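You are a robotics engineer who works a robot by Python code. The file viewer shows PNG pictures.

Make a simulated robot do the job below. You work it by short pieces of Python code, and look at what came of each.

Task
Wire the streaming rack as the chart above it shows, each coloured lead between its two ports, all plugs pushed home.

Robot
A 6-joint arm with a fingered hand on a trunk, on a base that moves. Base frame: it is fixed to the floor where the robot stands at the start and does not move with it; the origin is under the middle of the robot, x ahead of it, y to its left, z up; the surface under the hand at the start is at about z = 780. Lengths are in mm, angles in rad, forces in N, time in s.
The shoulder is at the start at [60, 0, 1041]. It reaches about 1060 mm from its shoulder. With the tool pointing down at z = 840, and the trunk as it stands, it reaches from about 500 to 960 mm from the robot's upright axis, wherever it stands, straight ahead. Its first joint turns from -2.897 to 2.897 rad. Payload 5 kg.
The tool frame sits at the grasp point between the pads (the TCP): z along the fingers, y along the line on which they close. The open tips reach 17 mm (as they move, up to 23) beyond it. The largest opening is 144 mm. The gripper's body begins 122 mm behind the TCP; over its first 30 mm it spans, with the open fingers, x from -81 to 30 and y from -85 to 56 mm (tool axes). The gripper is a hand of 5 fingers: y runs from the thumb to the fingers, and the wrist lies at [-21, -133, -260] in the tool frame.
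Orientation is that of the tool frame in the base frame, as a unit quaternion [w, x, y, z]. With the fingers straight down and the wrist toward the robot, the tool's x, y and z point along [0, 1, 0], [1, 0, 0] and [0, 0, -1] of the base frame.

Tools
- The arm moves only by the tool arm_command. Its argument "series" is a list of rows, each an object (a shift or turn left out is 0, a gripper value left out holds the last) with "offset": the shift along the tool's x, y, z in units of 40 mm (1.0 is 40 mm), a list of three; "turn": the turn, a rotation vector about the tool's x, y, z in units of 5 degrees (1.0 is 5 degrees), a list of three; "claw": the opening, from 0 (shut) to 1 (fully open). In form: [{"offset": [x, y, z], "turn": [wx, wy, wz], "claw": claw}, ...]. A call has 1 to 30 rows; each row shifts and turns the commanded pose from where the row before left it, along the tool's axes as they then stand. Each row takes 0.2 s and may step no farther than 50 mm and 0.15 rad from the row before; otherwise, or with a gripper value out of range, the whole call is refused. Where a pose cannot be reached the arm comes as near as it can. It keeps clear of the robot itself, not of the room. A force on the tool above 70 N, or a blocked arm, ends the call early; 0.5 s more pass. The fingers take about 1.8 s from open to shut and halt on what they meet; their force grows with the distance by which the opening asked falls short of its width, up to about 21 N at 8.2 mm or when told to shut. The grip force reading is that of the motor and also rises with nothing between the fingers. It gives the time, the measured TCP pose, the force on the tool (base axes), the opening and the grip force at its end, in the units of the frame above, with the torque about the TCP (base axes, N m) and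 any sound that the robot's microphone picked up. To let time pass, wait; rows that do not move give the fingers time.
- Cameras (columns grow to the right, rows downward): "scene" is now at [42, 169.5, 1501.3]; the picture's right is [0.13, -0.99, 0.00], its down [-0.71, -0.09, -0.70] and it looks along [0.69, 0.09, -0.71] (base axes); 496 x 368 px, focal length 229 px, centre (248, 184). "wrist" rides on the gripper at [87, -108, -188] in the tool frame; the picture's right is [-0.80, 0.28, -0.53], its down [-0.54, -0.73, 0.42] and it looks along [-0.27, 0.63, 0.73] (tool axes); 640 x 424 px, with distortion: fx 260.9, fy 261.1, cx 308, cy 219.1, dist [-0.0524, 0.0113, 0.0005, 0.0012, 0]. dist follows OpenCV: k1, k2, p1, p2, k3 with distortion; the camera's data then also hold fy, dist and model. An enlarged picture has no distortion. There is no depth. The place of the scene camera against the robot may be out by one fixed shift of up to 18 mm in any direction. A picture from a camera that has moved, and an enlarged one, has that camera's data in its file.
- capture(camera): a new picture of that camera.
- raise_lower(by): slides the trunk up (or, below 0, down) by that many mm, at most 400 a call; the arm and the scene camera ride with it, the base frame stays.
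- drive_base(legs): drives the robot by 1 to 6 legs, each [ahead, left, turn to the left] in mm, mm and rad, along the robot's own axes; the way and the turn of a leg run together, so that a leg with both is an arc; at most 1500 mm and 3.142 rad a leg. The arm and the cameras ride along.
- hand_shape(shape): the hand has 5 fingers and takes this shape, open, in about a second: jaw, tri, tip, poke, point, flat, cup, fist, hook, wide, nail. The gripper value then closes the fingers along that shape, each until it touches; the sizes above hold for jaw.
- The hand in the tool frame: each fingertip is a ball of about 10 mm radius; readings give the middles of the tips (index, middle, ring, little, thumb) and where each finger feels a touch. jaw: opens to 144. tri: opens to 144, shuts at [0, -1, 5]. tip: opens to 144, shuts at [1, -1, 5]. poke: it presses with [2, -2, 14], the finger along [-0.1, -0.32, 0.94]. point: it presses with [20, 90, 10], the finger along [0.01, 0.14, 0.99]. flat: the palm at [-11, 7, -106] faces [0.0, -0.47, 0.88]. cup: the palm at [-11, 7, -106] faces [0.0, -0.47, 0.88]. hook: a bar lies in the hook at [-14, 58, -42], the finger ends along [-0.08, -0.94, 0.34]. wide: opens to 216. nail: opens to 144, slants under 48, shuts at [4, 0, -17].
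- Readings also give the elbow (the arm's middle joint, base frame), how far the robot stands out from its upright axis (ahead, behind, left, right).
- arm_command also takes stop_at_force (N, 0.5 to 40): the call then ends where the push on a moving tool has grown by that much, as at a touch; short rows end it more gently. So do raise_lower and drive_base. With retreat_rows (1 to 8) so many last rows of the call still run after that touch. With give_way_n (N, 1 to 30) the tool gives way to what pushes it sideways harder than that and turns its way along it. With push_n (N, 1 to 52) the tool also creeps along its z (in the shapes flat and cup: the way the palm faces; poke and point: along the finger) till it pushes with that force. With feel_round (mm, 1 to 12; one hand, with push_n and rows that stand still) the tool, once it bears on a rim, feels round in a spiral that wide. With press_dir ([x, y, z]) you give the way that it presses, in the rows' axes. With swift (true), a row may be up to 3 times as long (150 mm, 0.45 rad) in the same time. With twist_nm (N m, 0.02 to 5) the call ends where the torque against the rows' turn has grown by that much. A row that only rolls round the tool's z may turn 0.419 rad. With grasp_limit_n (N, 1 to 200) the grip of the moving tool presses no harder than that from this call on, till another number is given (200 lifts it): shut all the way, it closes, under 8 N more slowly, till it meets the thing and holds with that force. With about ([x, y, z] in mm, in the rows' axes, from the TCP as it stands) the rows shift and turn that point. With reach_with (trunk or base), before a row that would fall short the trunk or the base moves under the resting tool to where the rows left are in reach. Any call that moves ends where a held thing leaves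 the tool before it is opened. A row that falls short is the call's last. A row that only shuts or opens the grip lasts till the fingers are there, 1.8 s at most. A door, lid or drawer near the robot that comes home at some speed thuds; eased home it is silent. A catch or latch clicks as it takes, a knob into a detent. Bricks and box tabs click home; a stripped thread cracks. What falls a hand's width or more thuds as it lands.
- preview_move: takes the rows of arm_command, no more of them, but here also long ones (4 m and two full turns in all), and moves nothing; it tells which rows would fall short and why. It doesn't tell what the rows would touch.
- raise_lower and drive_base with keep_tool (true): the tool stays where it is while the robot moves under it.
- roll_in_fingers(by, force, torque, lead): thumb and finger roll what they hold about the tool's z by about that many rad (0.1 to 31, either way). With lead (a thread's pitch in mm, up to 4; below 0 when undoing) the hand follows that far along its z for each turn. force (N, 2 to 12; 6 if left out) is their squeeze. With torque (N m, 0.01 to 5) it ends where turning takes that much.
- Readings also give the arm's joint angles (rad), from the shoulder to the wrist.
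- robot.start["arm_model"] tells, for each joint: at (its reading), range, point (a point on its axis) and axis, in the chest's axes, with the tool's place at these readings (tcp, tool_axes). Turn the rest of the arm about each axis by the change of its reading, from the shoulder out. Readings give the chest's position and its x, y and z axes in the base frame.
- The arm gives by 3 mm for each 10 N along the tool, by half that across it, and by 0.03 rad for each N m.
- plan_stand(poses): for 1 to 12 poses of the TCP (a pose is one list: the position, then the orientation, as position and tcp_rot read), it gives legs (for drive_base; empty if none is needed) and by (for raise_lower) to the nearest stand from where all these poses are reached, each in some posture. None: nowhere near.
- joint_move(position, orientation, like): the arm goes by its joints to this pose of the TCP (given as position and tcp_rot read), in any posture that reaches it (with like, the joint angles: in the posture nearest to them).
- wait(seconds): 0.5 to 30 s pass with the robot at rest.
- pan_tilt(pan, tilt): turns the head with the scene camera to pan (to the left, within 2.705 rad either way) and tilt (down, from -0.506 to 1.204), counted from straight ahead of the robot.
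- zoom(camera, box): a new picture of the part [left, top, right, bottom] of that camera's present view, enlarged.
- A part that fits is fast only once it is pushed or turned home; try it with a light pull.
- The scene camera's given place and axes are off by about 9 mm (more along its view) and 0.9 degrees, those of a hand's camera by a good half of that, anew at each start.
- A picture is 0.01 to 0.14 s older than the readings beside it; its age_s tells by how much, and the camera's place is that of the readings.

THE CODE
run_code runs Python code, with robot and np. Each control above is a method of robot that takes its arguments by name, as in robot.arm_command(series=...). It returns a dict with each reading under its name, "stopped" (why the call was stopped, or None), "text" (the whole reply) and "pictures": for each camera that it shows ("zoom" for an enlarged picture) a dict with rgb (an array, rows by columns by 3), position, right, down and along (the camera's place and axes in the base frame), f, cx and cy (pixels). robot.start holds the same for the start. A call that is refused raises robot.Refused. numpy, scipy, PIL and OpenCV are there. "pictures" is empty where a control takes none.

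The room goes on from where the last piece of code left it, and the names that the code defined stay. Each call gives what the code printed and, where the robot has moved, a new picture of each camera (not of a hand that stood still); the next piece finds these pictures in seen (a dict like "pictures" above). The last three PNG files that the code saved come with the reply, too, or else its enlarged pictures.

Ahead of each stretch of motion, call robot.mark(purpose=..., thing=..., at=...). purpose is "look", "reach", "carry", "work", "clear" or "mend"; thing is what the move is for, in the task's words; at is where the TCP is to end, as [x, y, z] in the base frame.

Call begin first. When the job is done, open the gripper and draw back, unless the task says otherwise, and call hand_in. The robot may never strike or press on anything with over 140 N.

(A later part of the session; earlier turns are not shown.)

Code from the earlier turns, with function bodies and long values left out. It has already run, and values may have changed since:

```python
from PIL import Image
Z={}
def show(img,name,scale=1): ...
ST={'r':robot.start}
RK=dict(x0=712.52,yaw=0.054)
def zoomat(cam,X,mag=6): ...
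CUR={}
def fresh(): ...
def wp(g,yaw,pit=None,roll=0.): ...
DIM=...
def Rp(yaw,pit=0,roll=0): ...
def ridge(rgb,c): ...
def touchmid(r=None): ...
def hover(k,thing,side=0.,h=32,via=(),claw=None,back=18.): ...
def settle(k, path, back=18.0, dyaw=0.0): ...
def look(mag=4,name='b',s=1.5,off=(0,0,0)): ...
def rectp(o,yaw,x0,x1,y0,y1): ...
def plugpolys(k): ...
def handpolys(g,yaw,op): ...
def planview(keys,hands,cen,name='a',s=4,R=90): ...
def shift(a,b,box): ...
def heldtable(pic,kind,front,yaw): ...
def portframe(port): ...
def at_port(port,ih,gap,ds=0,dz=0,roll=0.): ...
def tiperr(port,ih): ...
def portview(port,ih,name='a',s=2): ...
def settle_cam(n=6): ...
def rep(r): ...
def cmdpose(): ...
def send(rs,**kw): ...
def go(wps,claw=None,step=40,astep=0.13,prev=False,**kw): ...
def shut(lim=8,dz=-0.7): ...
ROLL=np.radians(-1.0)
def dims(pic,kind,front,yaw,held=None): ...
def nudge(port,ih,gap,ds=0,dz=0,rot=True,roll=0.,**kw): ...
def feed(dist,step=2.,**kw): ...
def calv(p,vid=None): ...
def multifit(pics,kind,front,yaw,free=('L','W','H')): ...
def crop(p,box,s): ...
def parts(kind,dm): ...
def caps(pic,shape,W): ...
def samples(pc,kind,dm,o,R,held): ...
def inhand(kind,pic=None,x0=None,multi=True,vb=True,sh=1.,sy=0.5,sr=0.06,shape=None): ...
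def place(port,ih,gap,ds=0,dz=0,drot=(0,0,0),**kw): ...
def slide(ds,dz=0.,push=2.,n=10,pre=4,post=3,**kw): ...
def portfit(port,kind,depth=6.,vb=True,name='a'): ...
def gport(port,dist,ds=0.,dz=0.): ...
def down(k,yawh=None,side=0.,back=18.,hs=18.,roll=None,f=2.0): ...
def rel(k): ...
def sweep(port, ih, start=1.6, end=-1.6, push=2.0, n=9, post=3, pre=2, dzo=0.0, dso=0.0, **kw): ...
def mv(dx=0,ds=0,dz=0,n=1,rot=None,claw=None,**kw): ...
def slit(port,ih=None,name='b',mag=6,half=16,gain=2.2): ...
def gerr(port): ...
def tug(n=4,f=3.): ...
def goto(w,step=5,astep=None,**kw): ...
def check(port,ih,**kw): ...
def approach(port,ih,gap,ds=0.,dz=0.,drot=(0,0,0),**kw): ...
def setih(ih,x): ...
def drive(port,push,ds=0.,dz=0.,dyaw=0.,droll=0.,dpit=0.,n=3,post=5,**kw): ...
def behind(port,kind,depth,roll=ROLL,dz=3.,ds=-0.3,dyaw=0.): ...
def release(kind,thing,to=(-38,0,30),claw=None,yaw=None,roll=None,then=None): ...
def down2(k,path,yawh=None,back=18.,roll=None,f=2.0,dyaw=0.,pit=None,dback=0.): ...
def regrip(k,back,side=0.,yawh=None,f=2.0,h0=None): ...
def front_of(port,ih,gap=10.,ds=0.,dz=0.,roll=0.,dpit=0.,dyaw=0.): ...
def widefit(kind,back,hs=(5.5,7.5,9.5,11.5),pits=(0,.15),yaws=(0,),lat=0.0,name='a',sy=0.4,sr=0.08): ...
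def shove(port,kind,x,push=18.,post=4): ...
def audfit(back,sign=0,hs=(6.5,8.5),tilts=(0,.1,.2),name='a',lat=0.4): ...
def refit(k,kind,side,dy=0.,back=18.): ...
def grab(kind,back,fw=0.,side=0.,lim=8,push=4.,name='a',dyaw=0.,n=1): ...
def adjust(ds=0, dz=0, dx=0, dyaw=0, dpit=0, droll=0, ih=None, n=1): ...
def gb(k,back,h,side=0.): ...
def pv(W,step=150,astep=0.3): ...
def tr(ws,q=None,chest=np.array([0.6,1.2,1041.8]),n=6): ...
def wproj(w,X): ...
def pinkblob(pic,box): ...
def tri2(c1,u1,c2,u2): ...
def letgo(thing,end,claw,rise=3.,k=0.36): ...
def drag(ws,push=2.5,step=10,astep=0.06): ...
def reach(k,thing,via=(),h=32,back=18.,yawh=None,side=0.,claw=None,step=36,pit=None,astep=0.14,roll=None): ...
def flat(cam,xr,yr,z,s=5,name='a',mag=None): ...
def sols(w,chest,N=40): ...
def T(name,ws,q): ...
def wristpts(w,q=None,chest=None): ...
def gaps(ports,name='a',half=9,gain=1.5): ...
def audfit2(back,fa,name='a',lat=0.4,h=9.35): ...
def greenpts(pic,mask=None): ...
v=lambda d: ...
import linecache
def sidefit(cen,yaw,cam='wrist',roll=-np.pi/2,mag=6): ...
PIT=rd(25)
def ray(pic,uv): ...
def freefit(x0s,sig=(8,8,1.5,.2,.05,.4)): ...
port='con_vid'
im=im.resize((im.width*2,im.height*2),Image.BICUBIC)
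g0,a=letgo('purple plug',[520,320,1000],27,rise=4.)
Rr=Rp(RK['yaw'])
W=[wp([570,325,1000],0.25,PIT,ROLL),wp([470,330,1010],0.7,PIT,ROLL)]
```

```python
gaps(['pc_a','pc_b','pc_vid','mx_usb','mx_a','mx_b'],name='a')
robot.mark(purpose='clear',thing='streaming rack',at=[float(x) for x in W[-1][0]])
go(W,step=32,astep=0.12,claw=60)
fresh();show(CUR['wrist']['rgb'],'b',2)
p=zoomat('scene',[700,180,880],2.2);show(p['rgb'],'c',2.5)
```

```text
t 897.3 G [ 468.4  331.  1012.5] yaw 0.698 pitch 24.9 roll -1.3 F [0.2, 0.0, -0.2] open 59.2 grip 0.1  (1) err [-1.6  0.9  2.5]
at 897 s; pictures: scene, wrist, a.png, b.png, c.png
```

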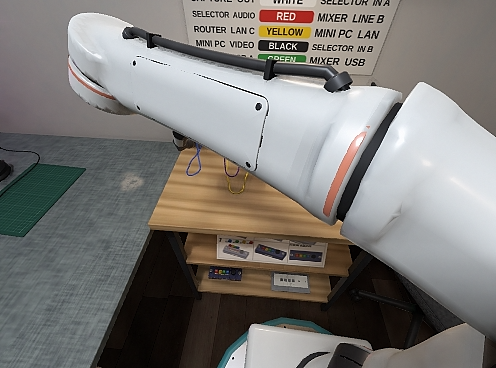

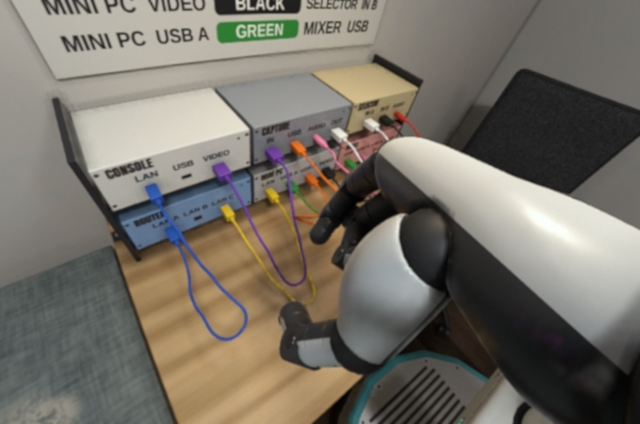

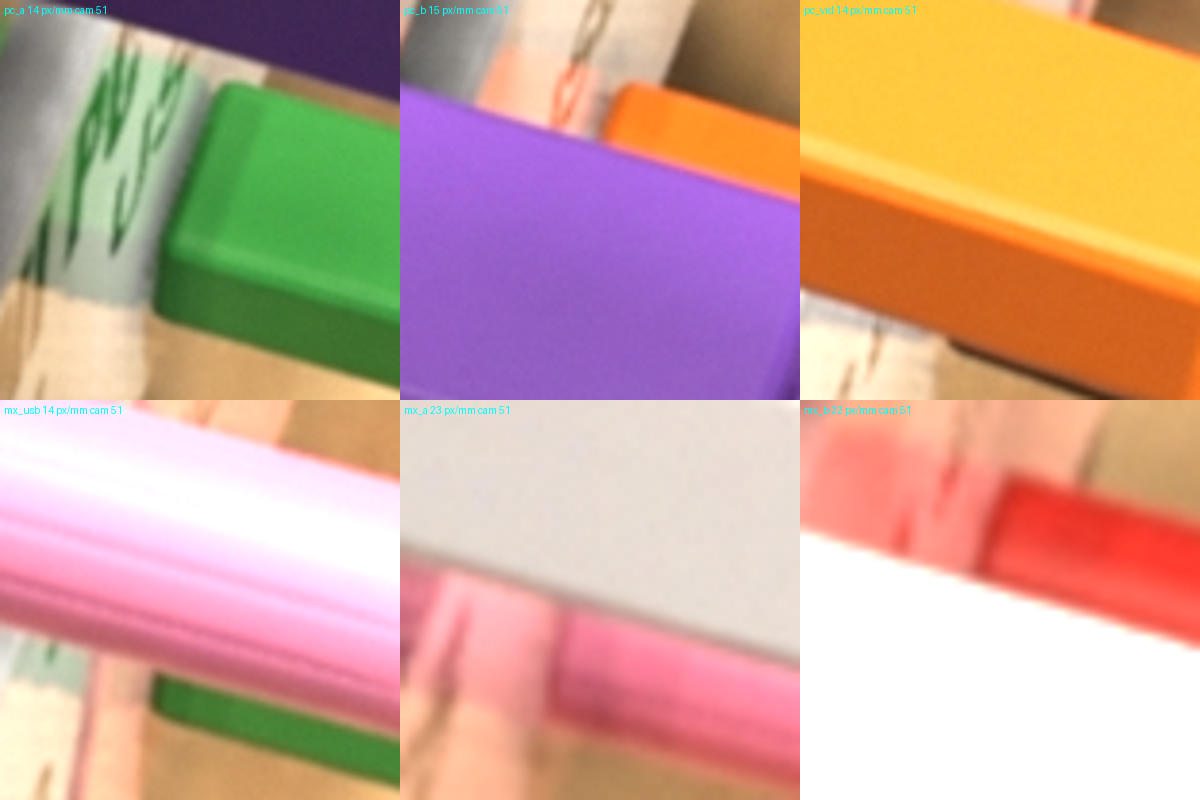

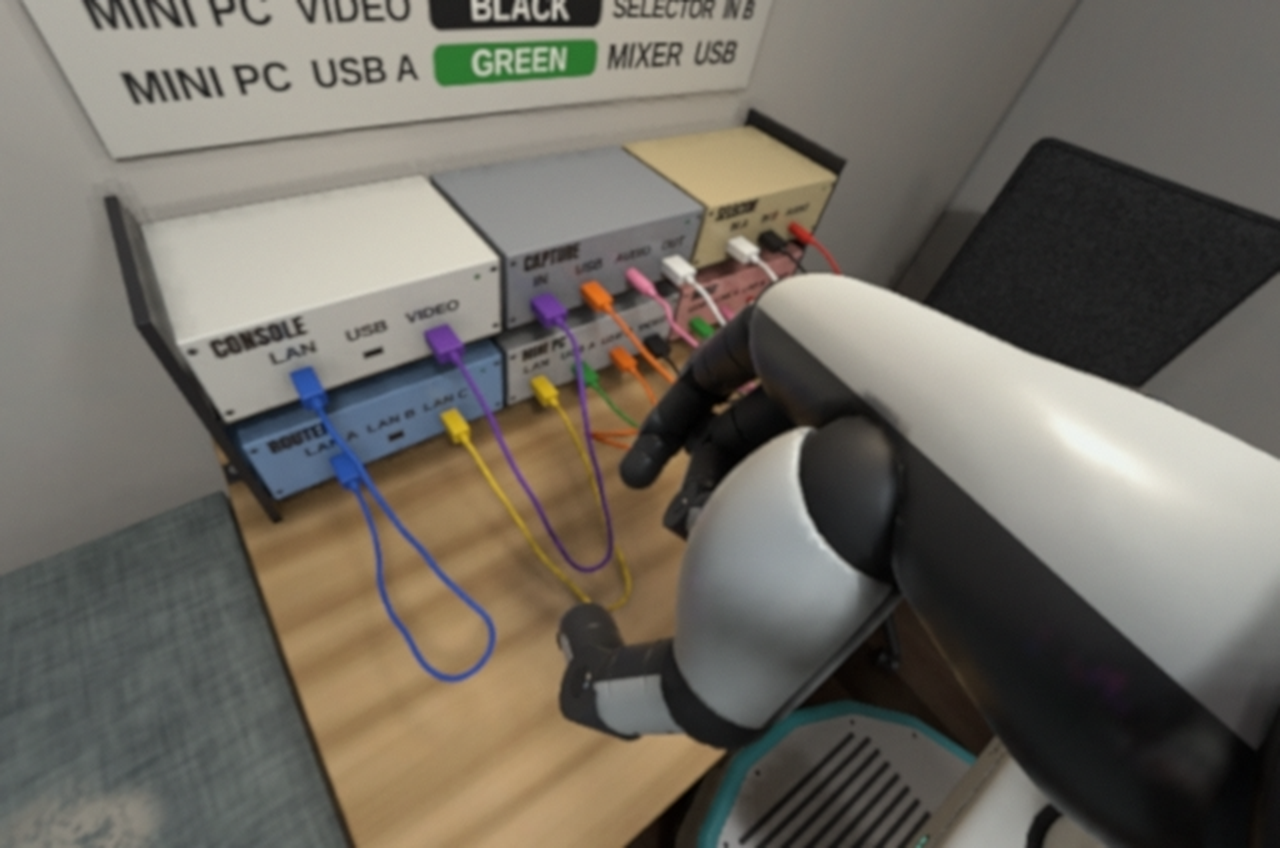

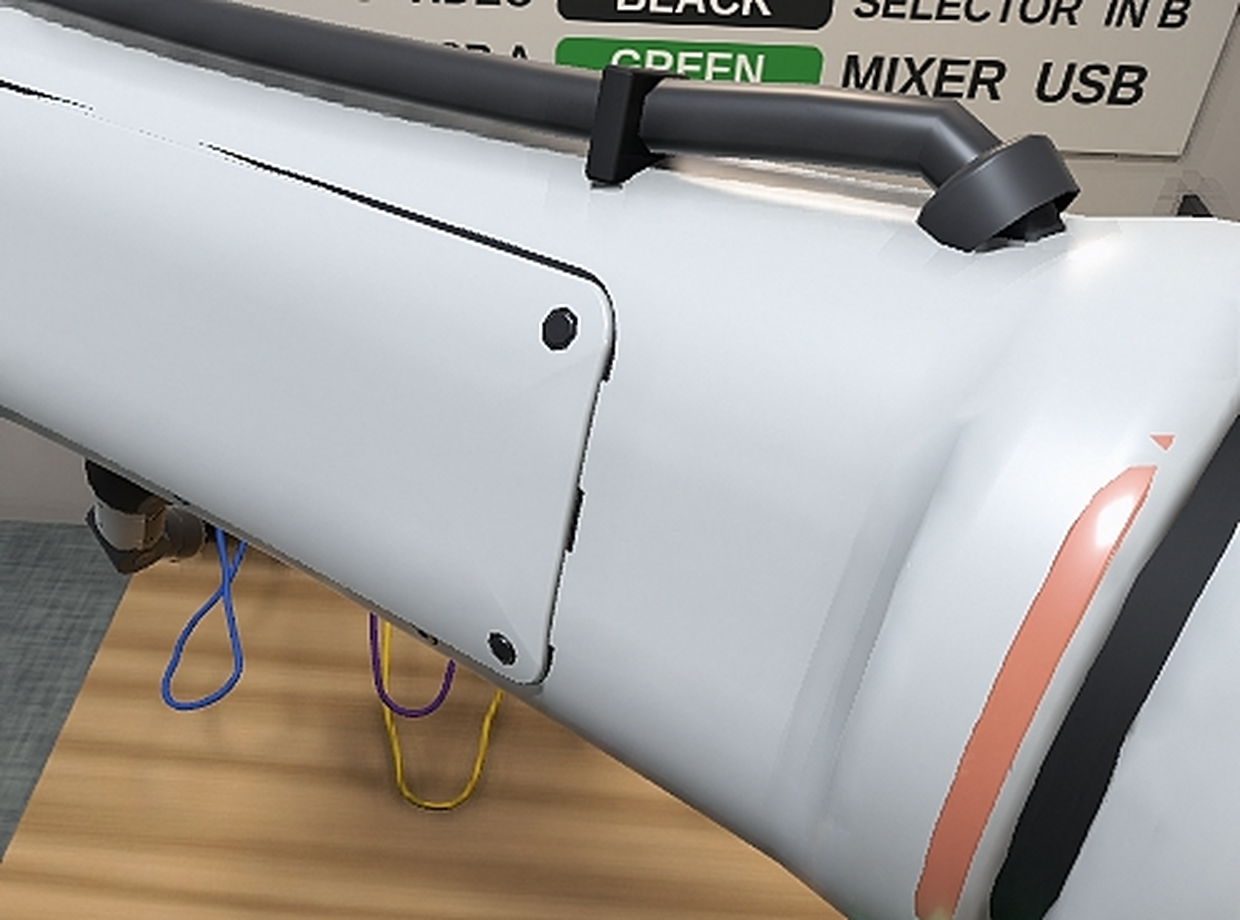

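```python
print(list(Z.keys())[:40])
im=robot.start['pictures']['scene']['rgb'];show(im[:200,130:430],'a',4)
cand=[k for k in Z if 'ch' in k.lower()]
if cand: show(np.hstack([Z[c]['rgb'] for c in cand[:2] if Z[c]['rgb'].shape==Z[cand[0]]['rgb'].shape]),'b',1.5)
p=zoomat('wrist',[712,200,885],2.5);show(p['rgb'],'c',2)
```

```text
['L', 'M', 'R', 'pL', 'pM', 'pR', 'wL', 'wM', 'wR', 'wpL', 'wpM', 'cL', 'wcL', 'wcM', 'f1', 'w1a', 'w1b', 'w2a', 'w2b', 'w2g', 'w2w', 'w3f', 'w4f', 'h1', 'b1v', 'w5a', 'w5b', 'sblue', 'w7a', 's9', 'w10', 't1', 'w11', 'w11b', 'fing', 't2', 'miss']
at 897 s; pictures: a.png, c.png
```

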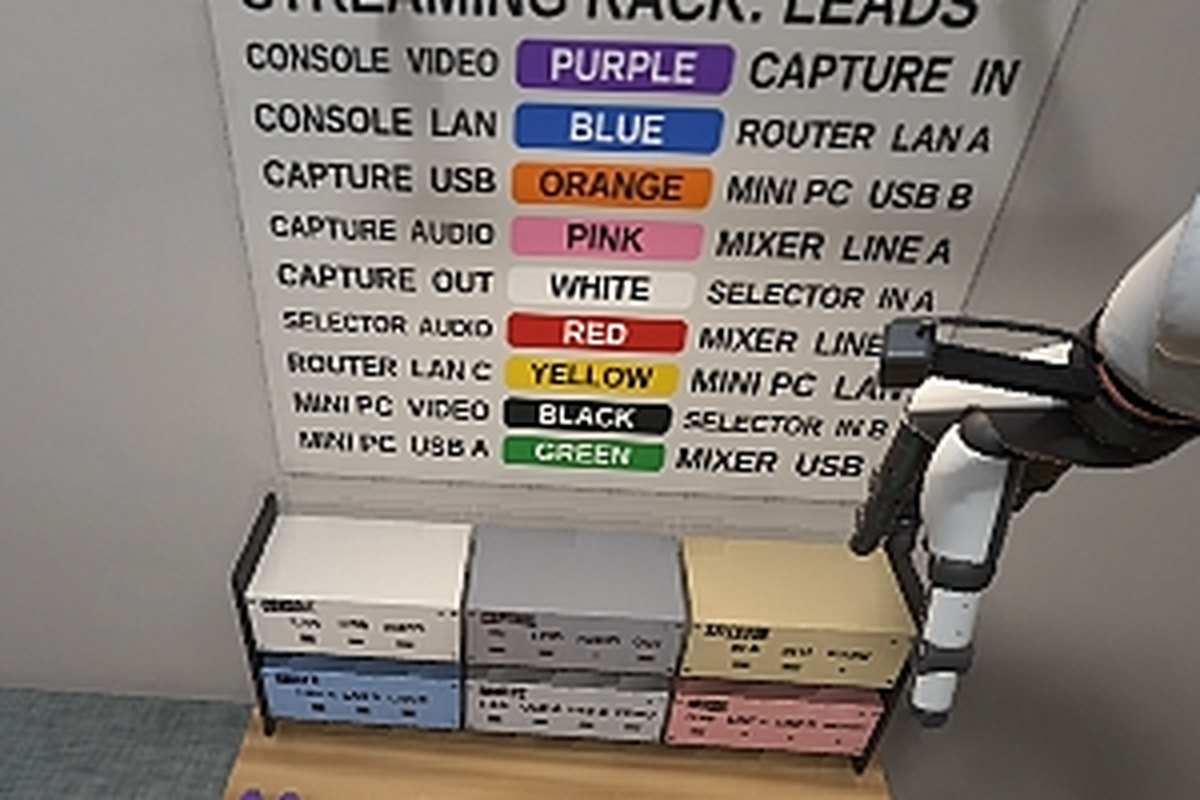

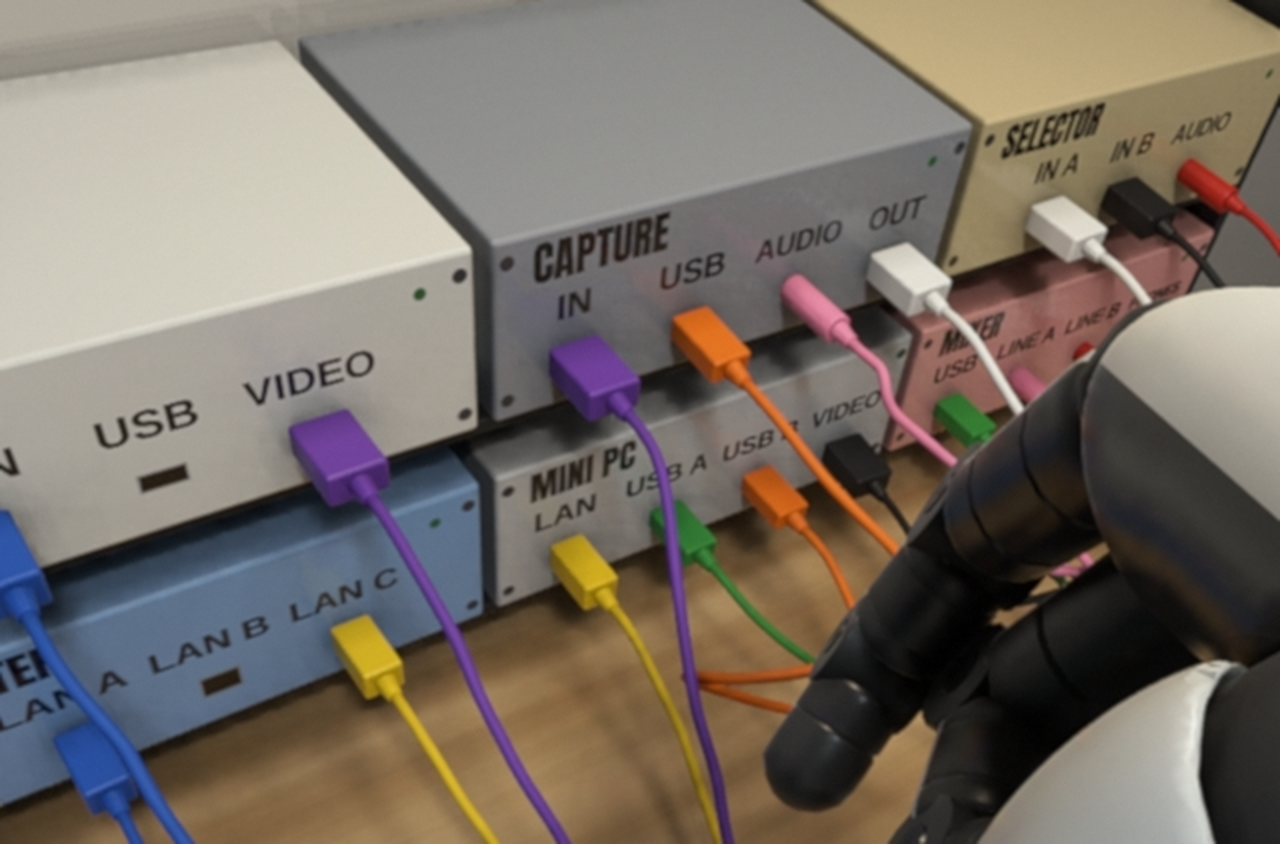

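Request:
hand_in()

```text
Handed in.
```

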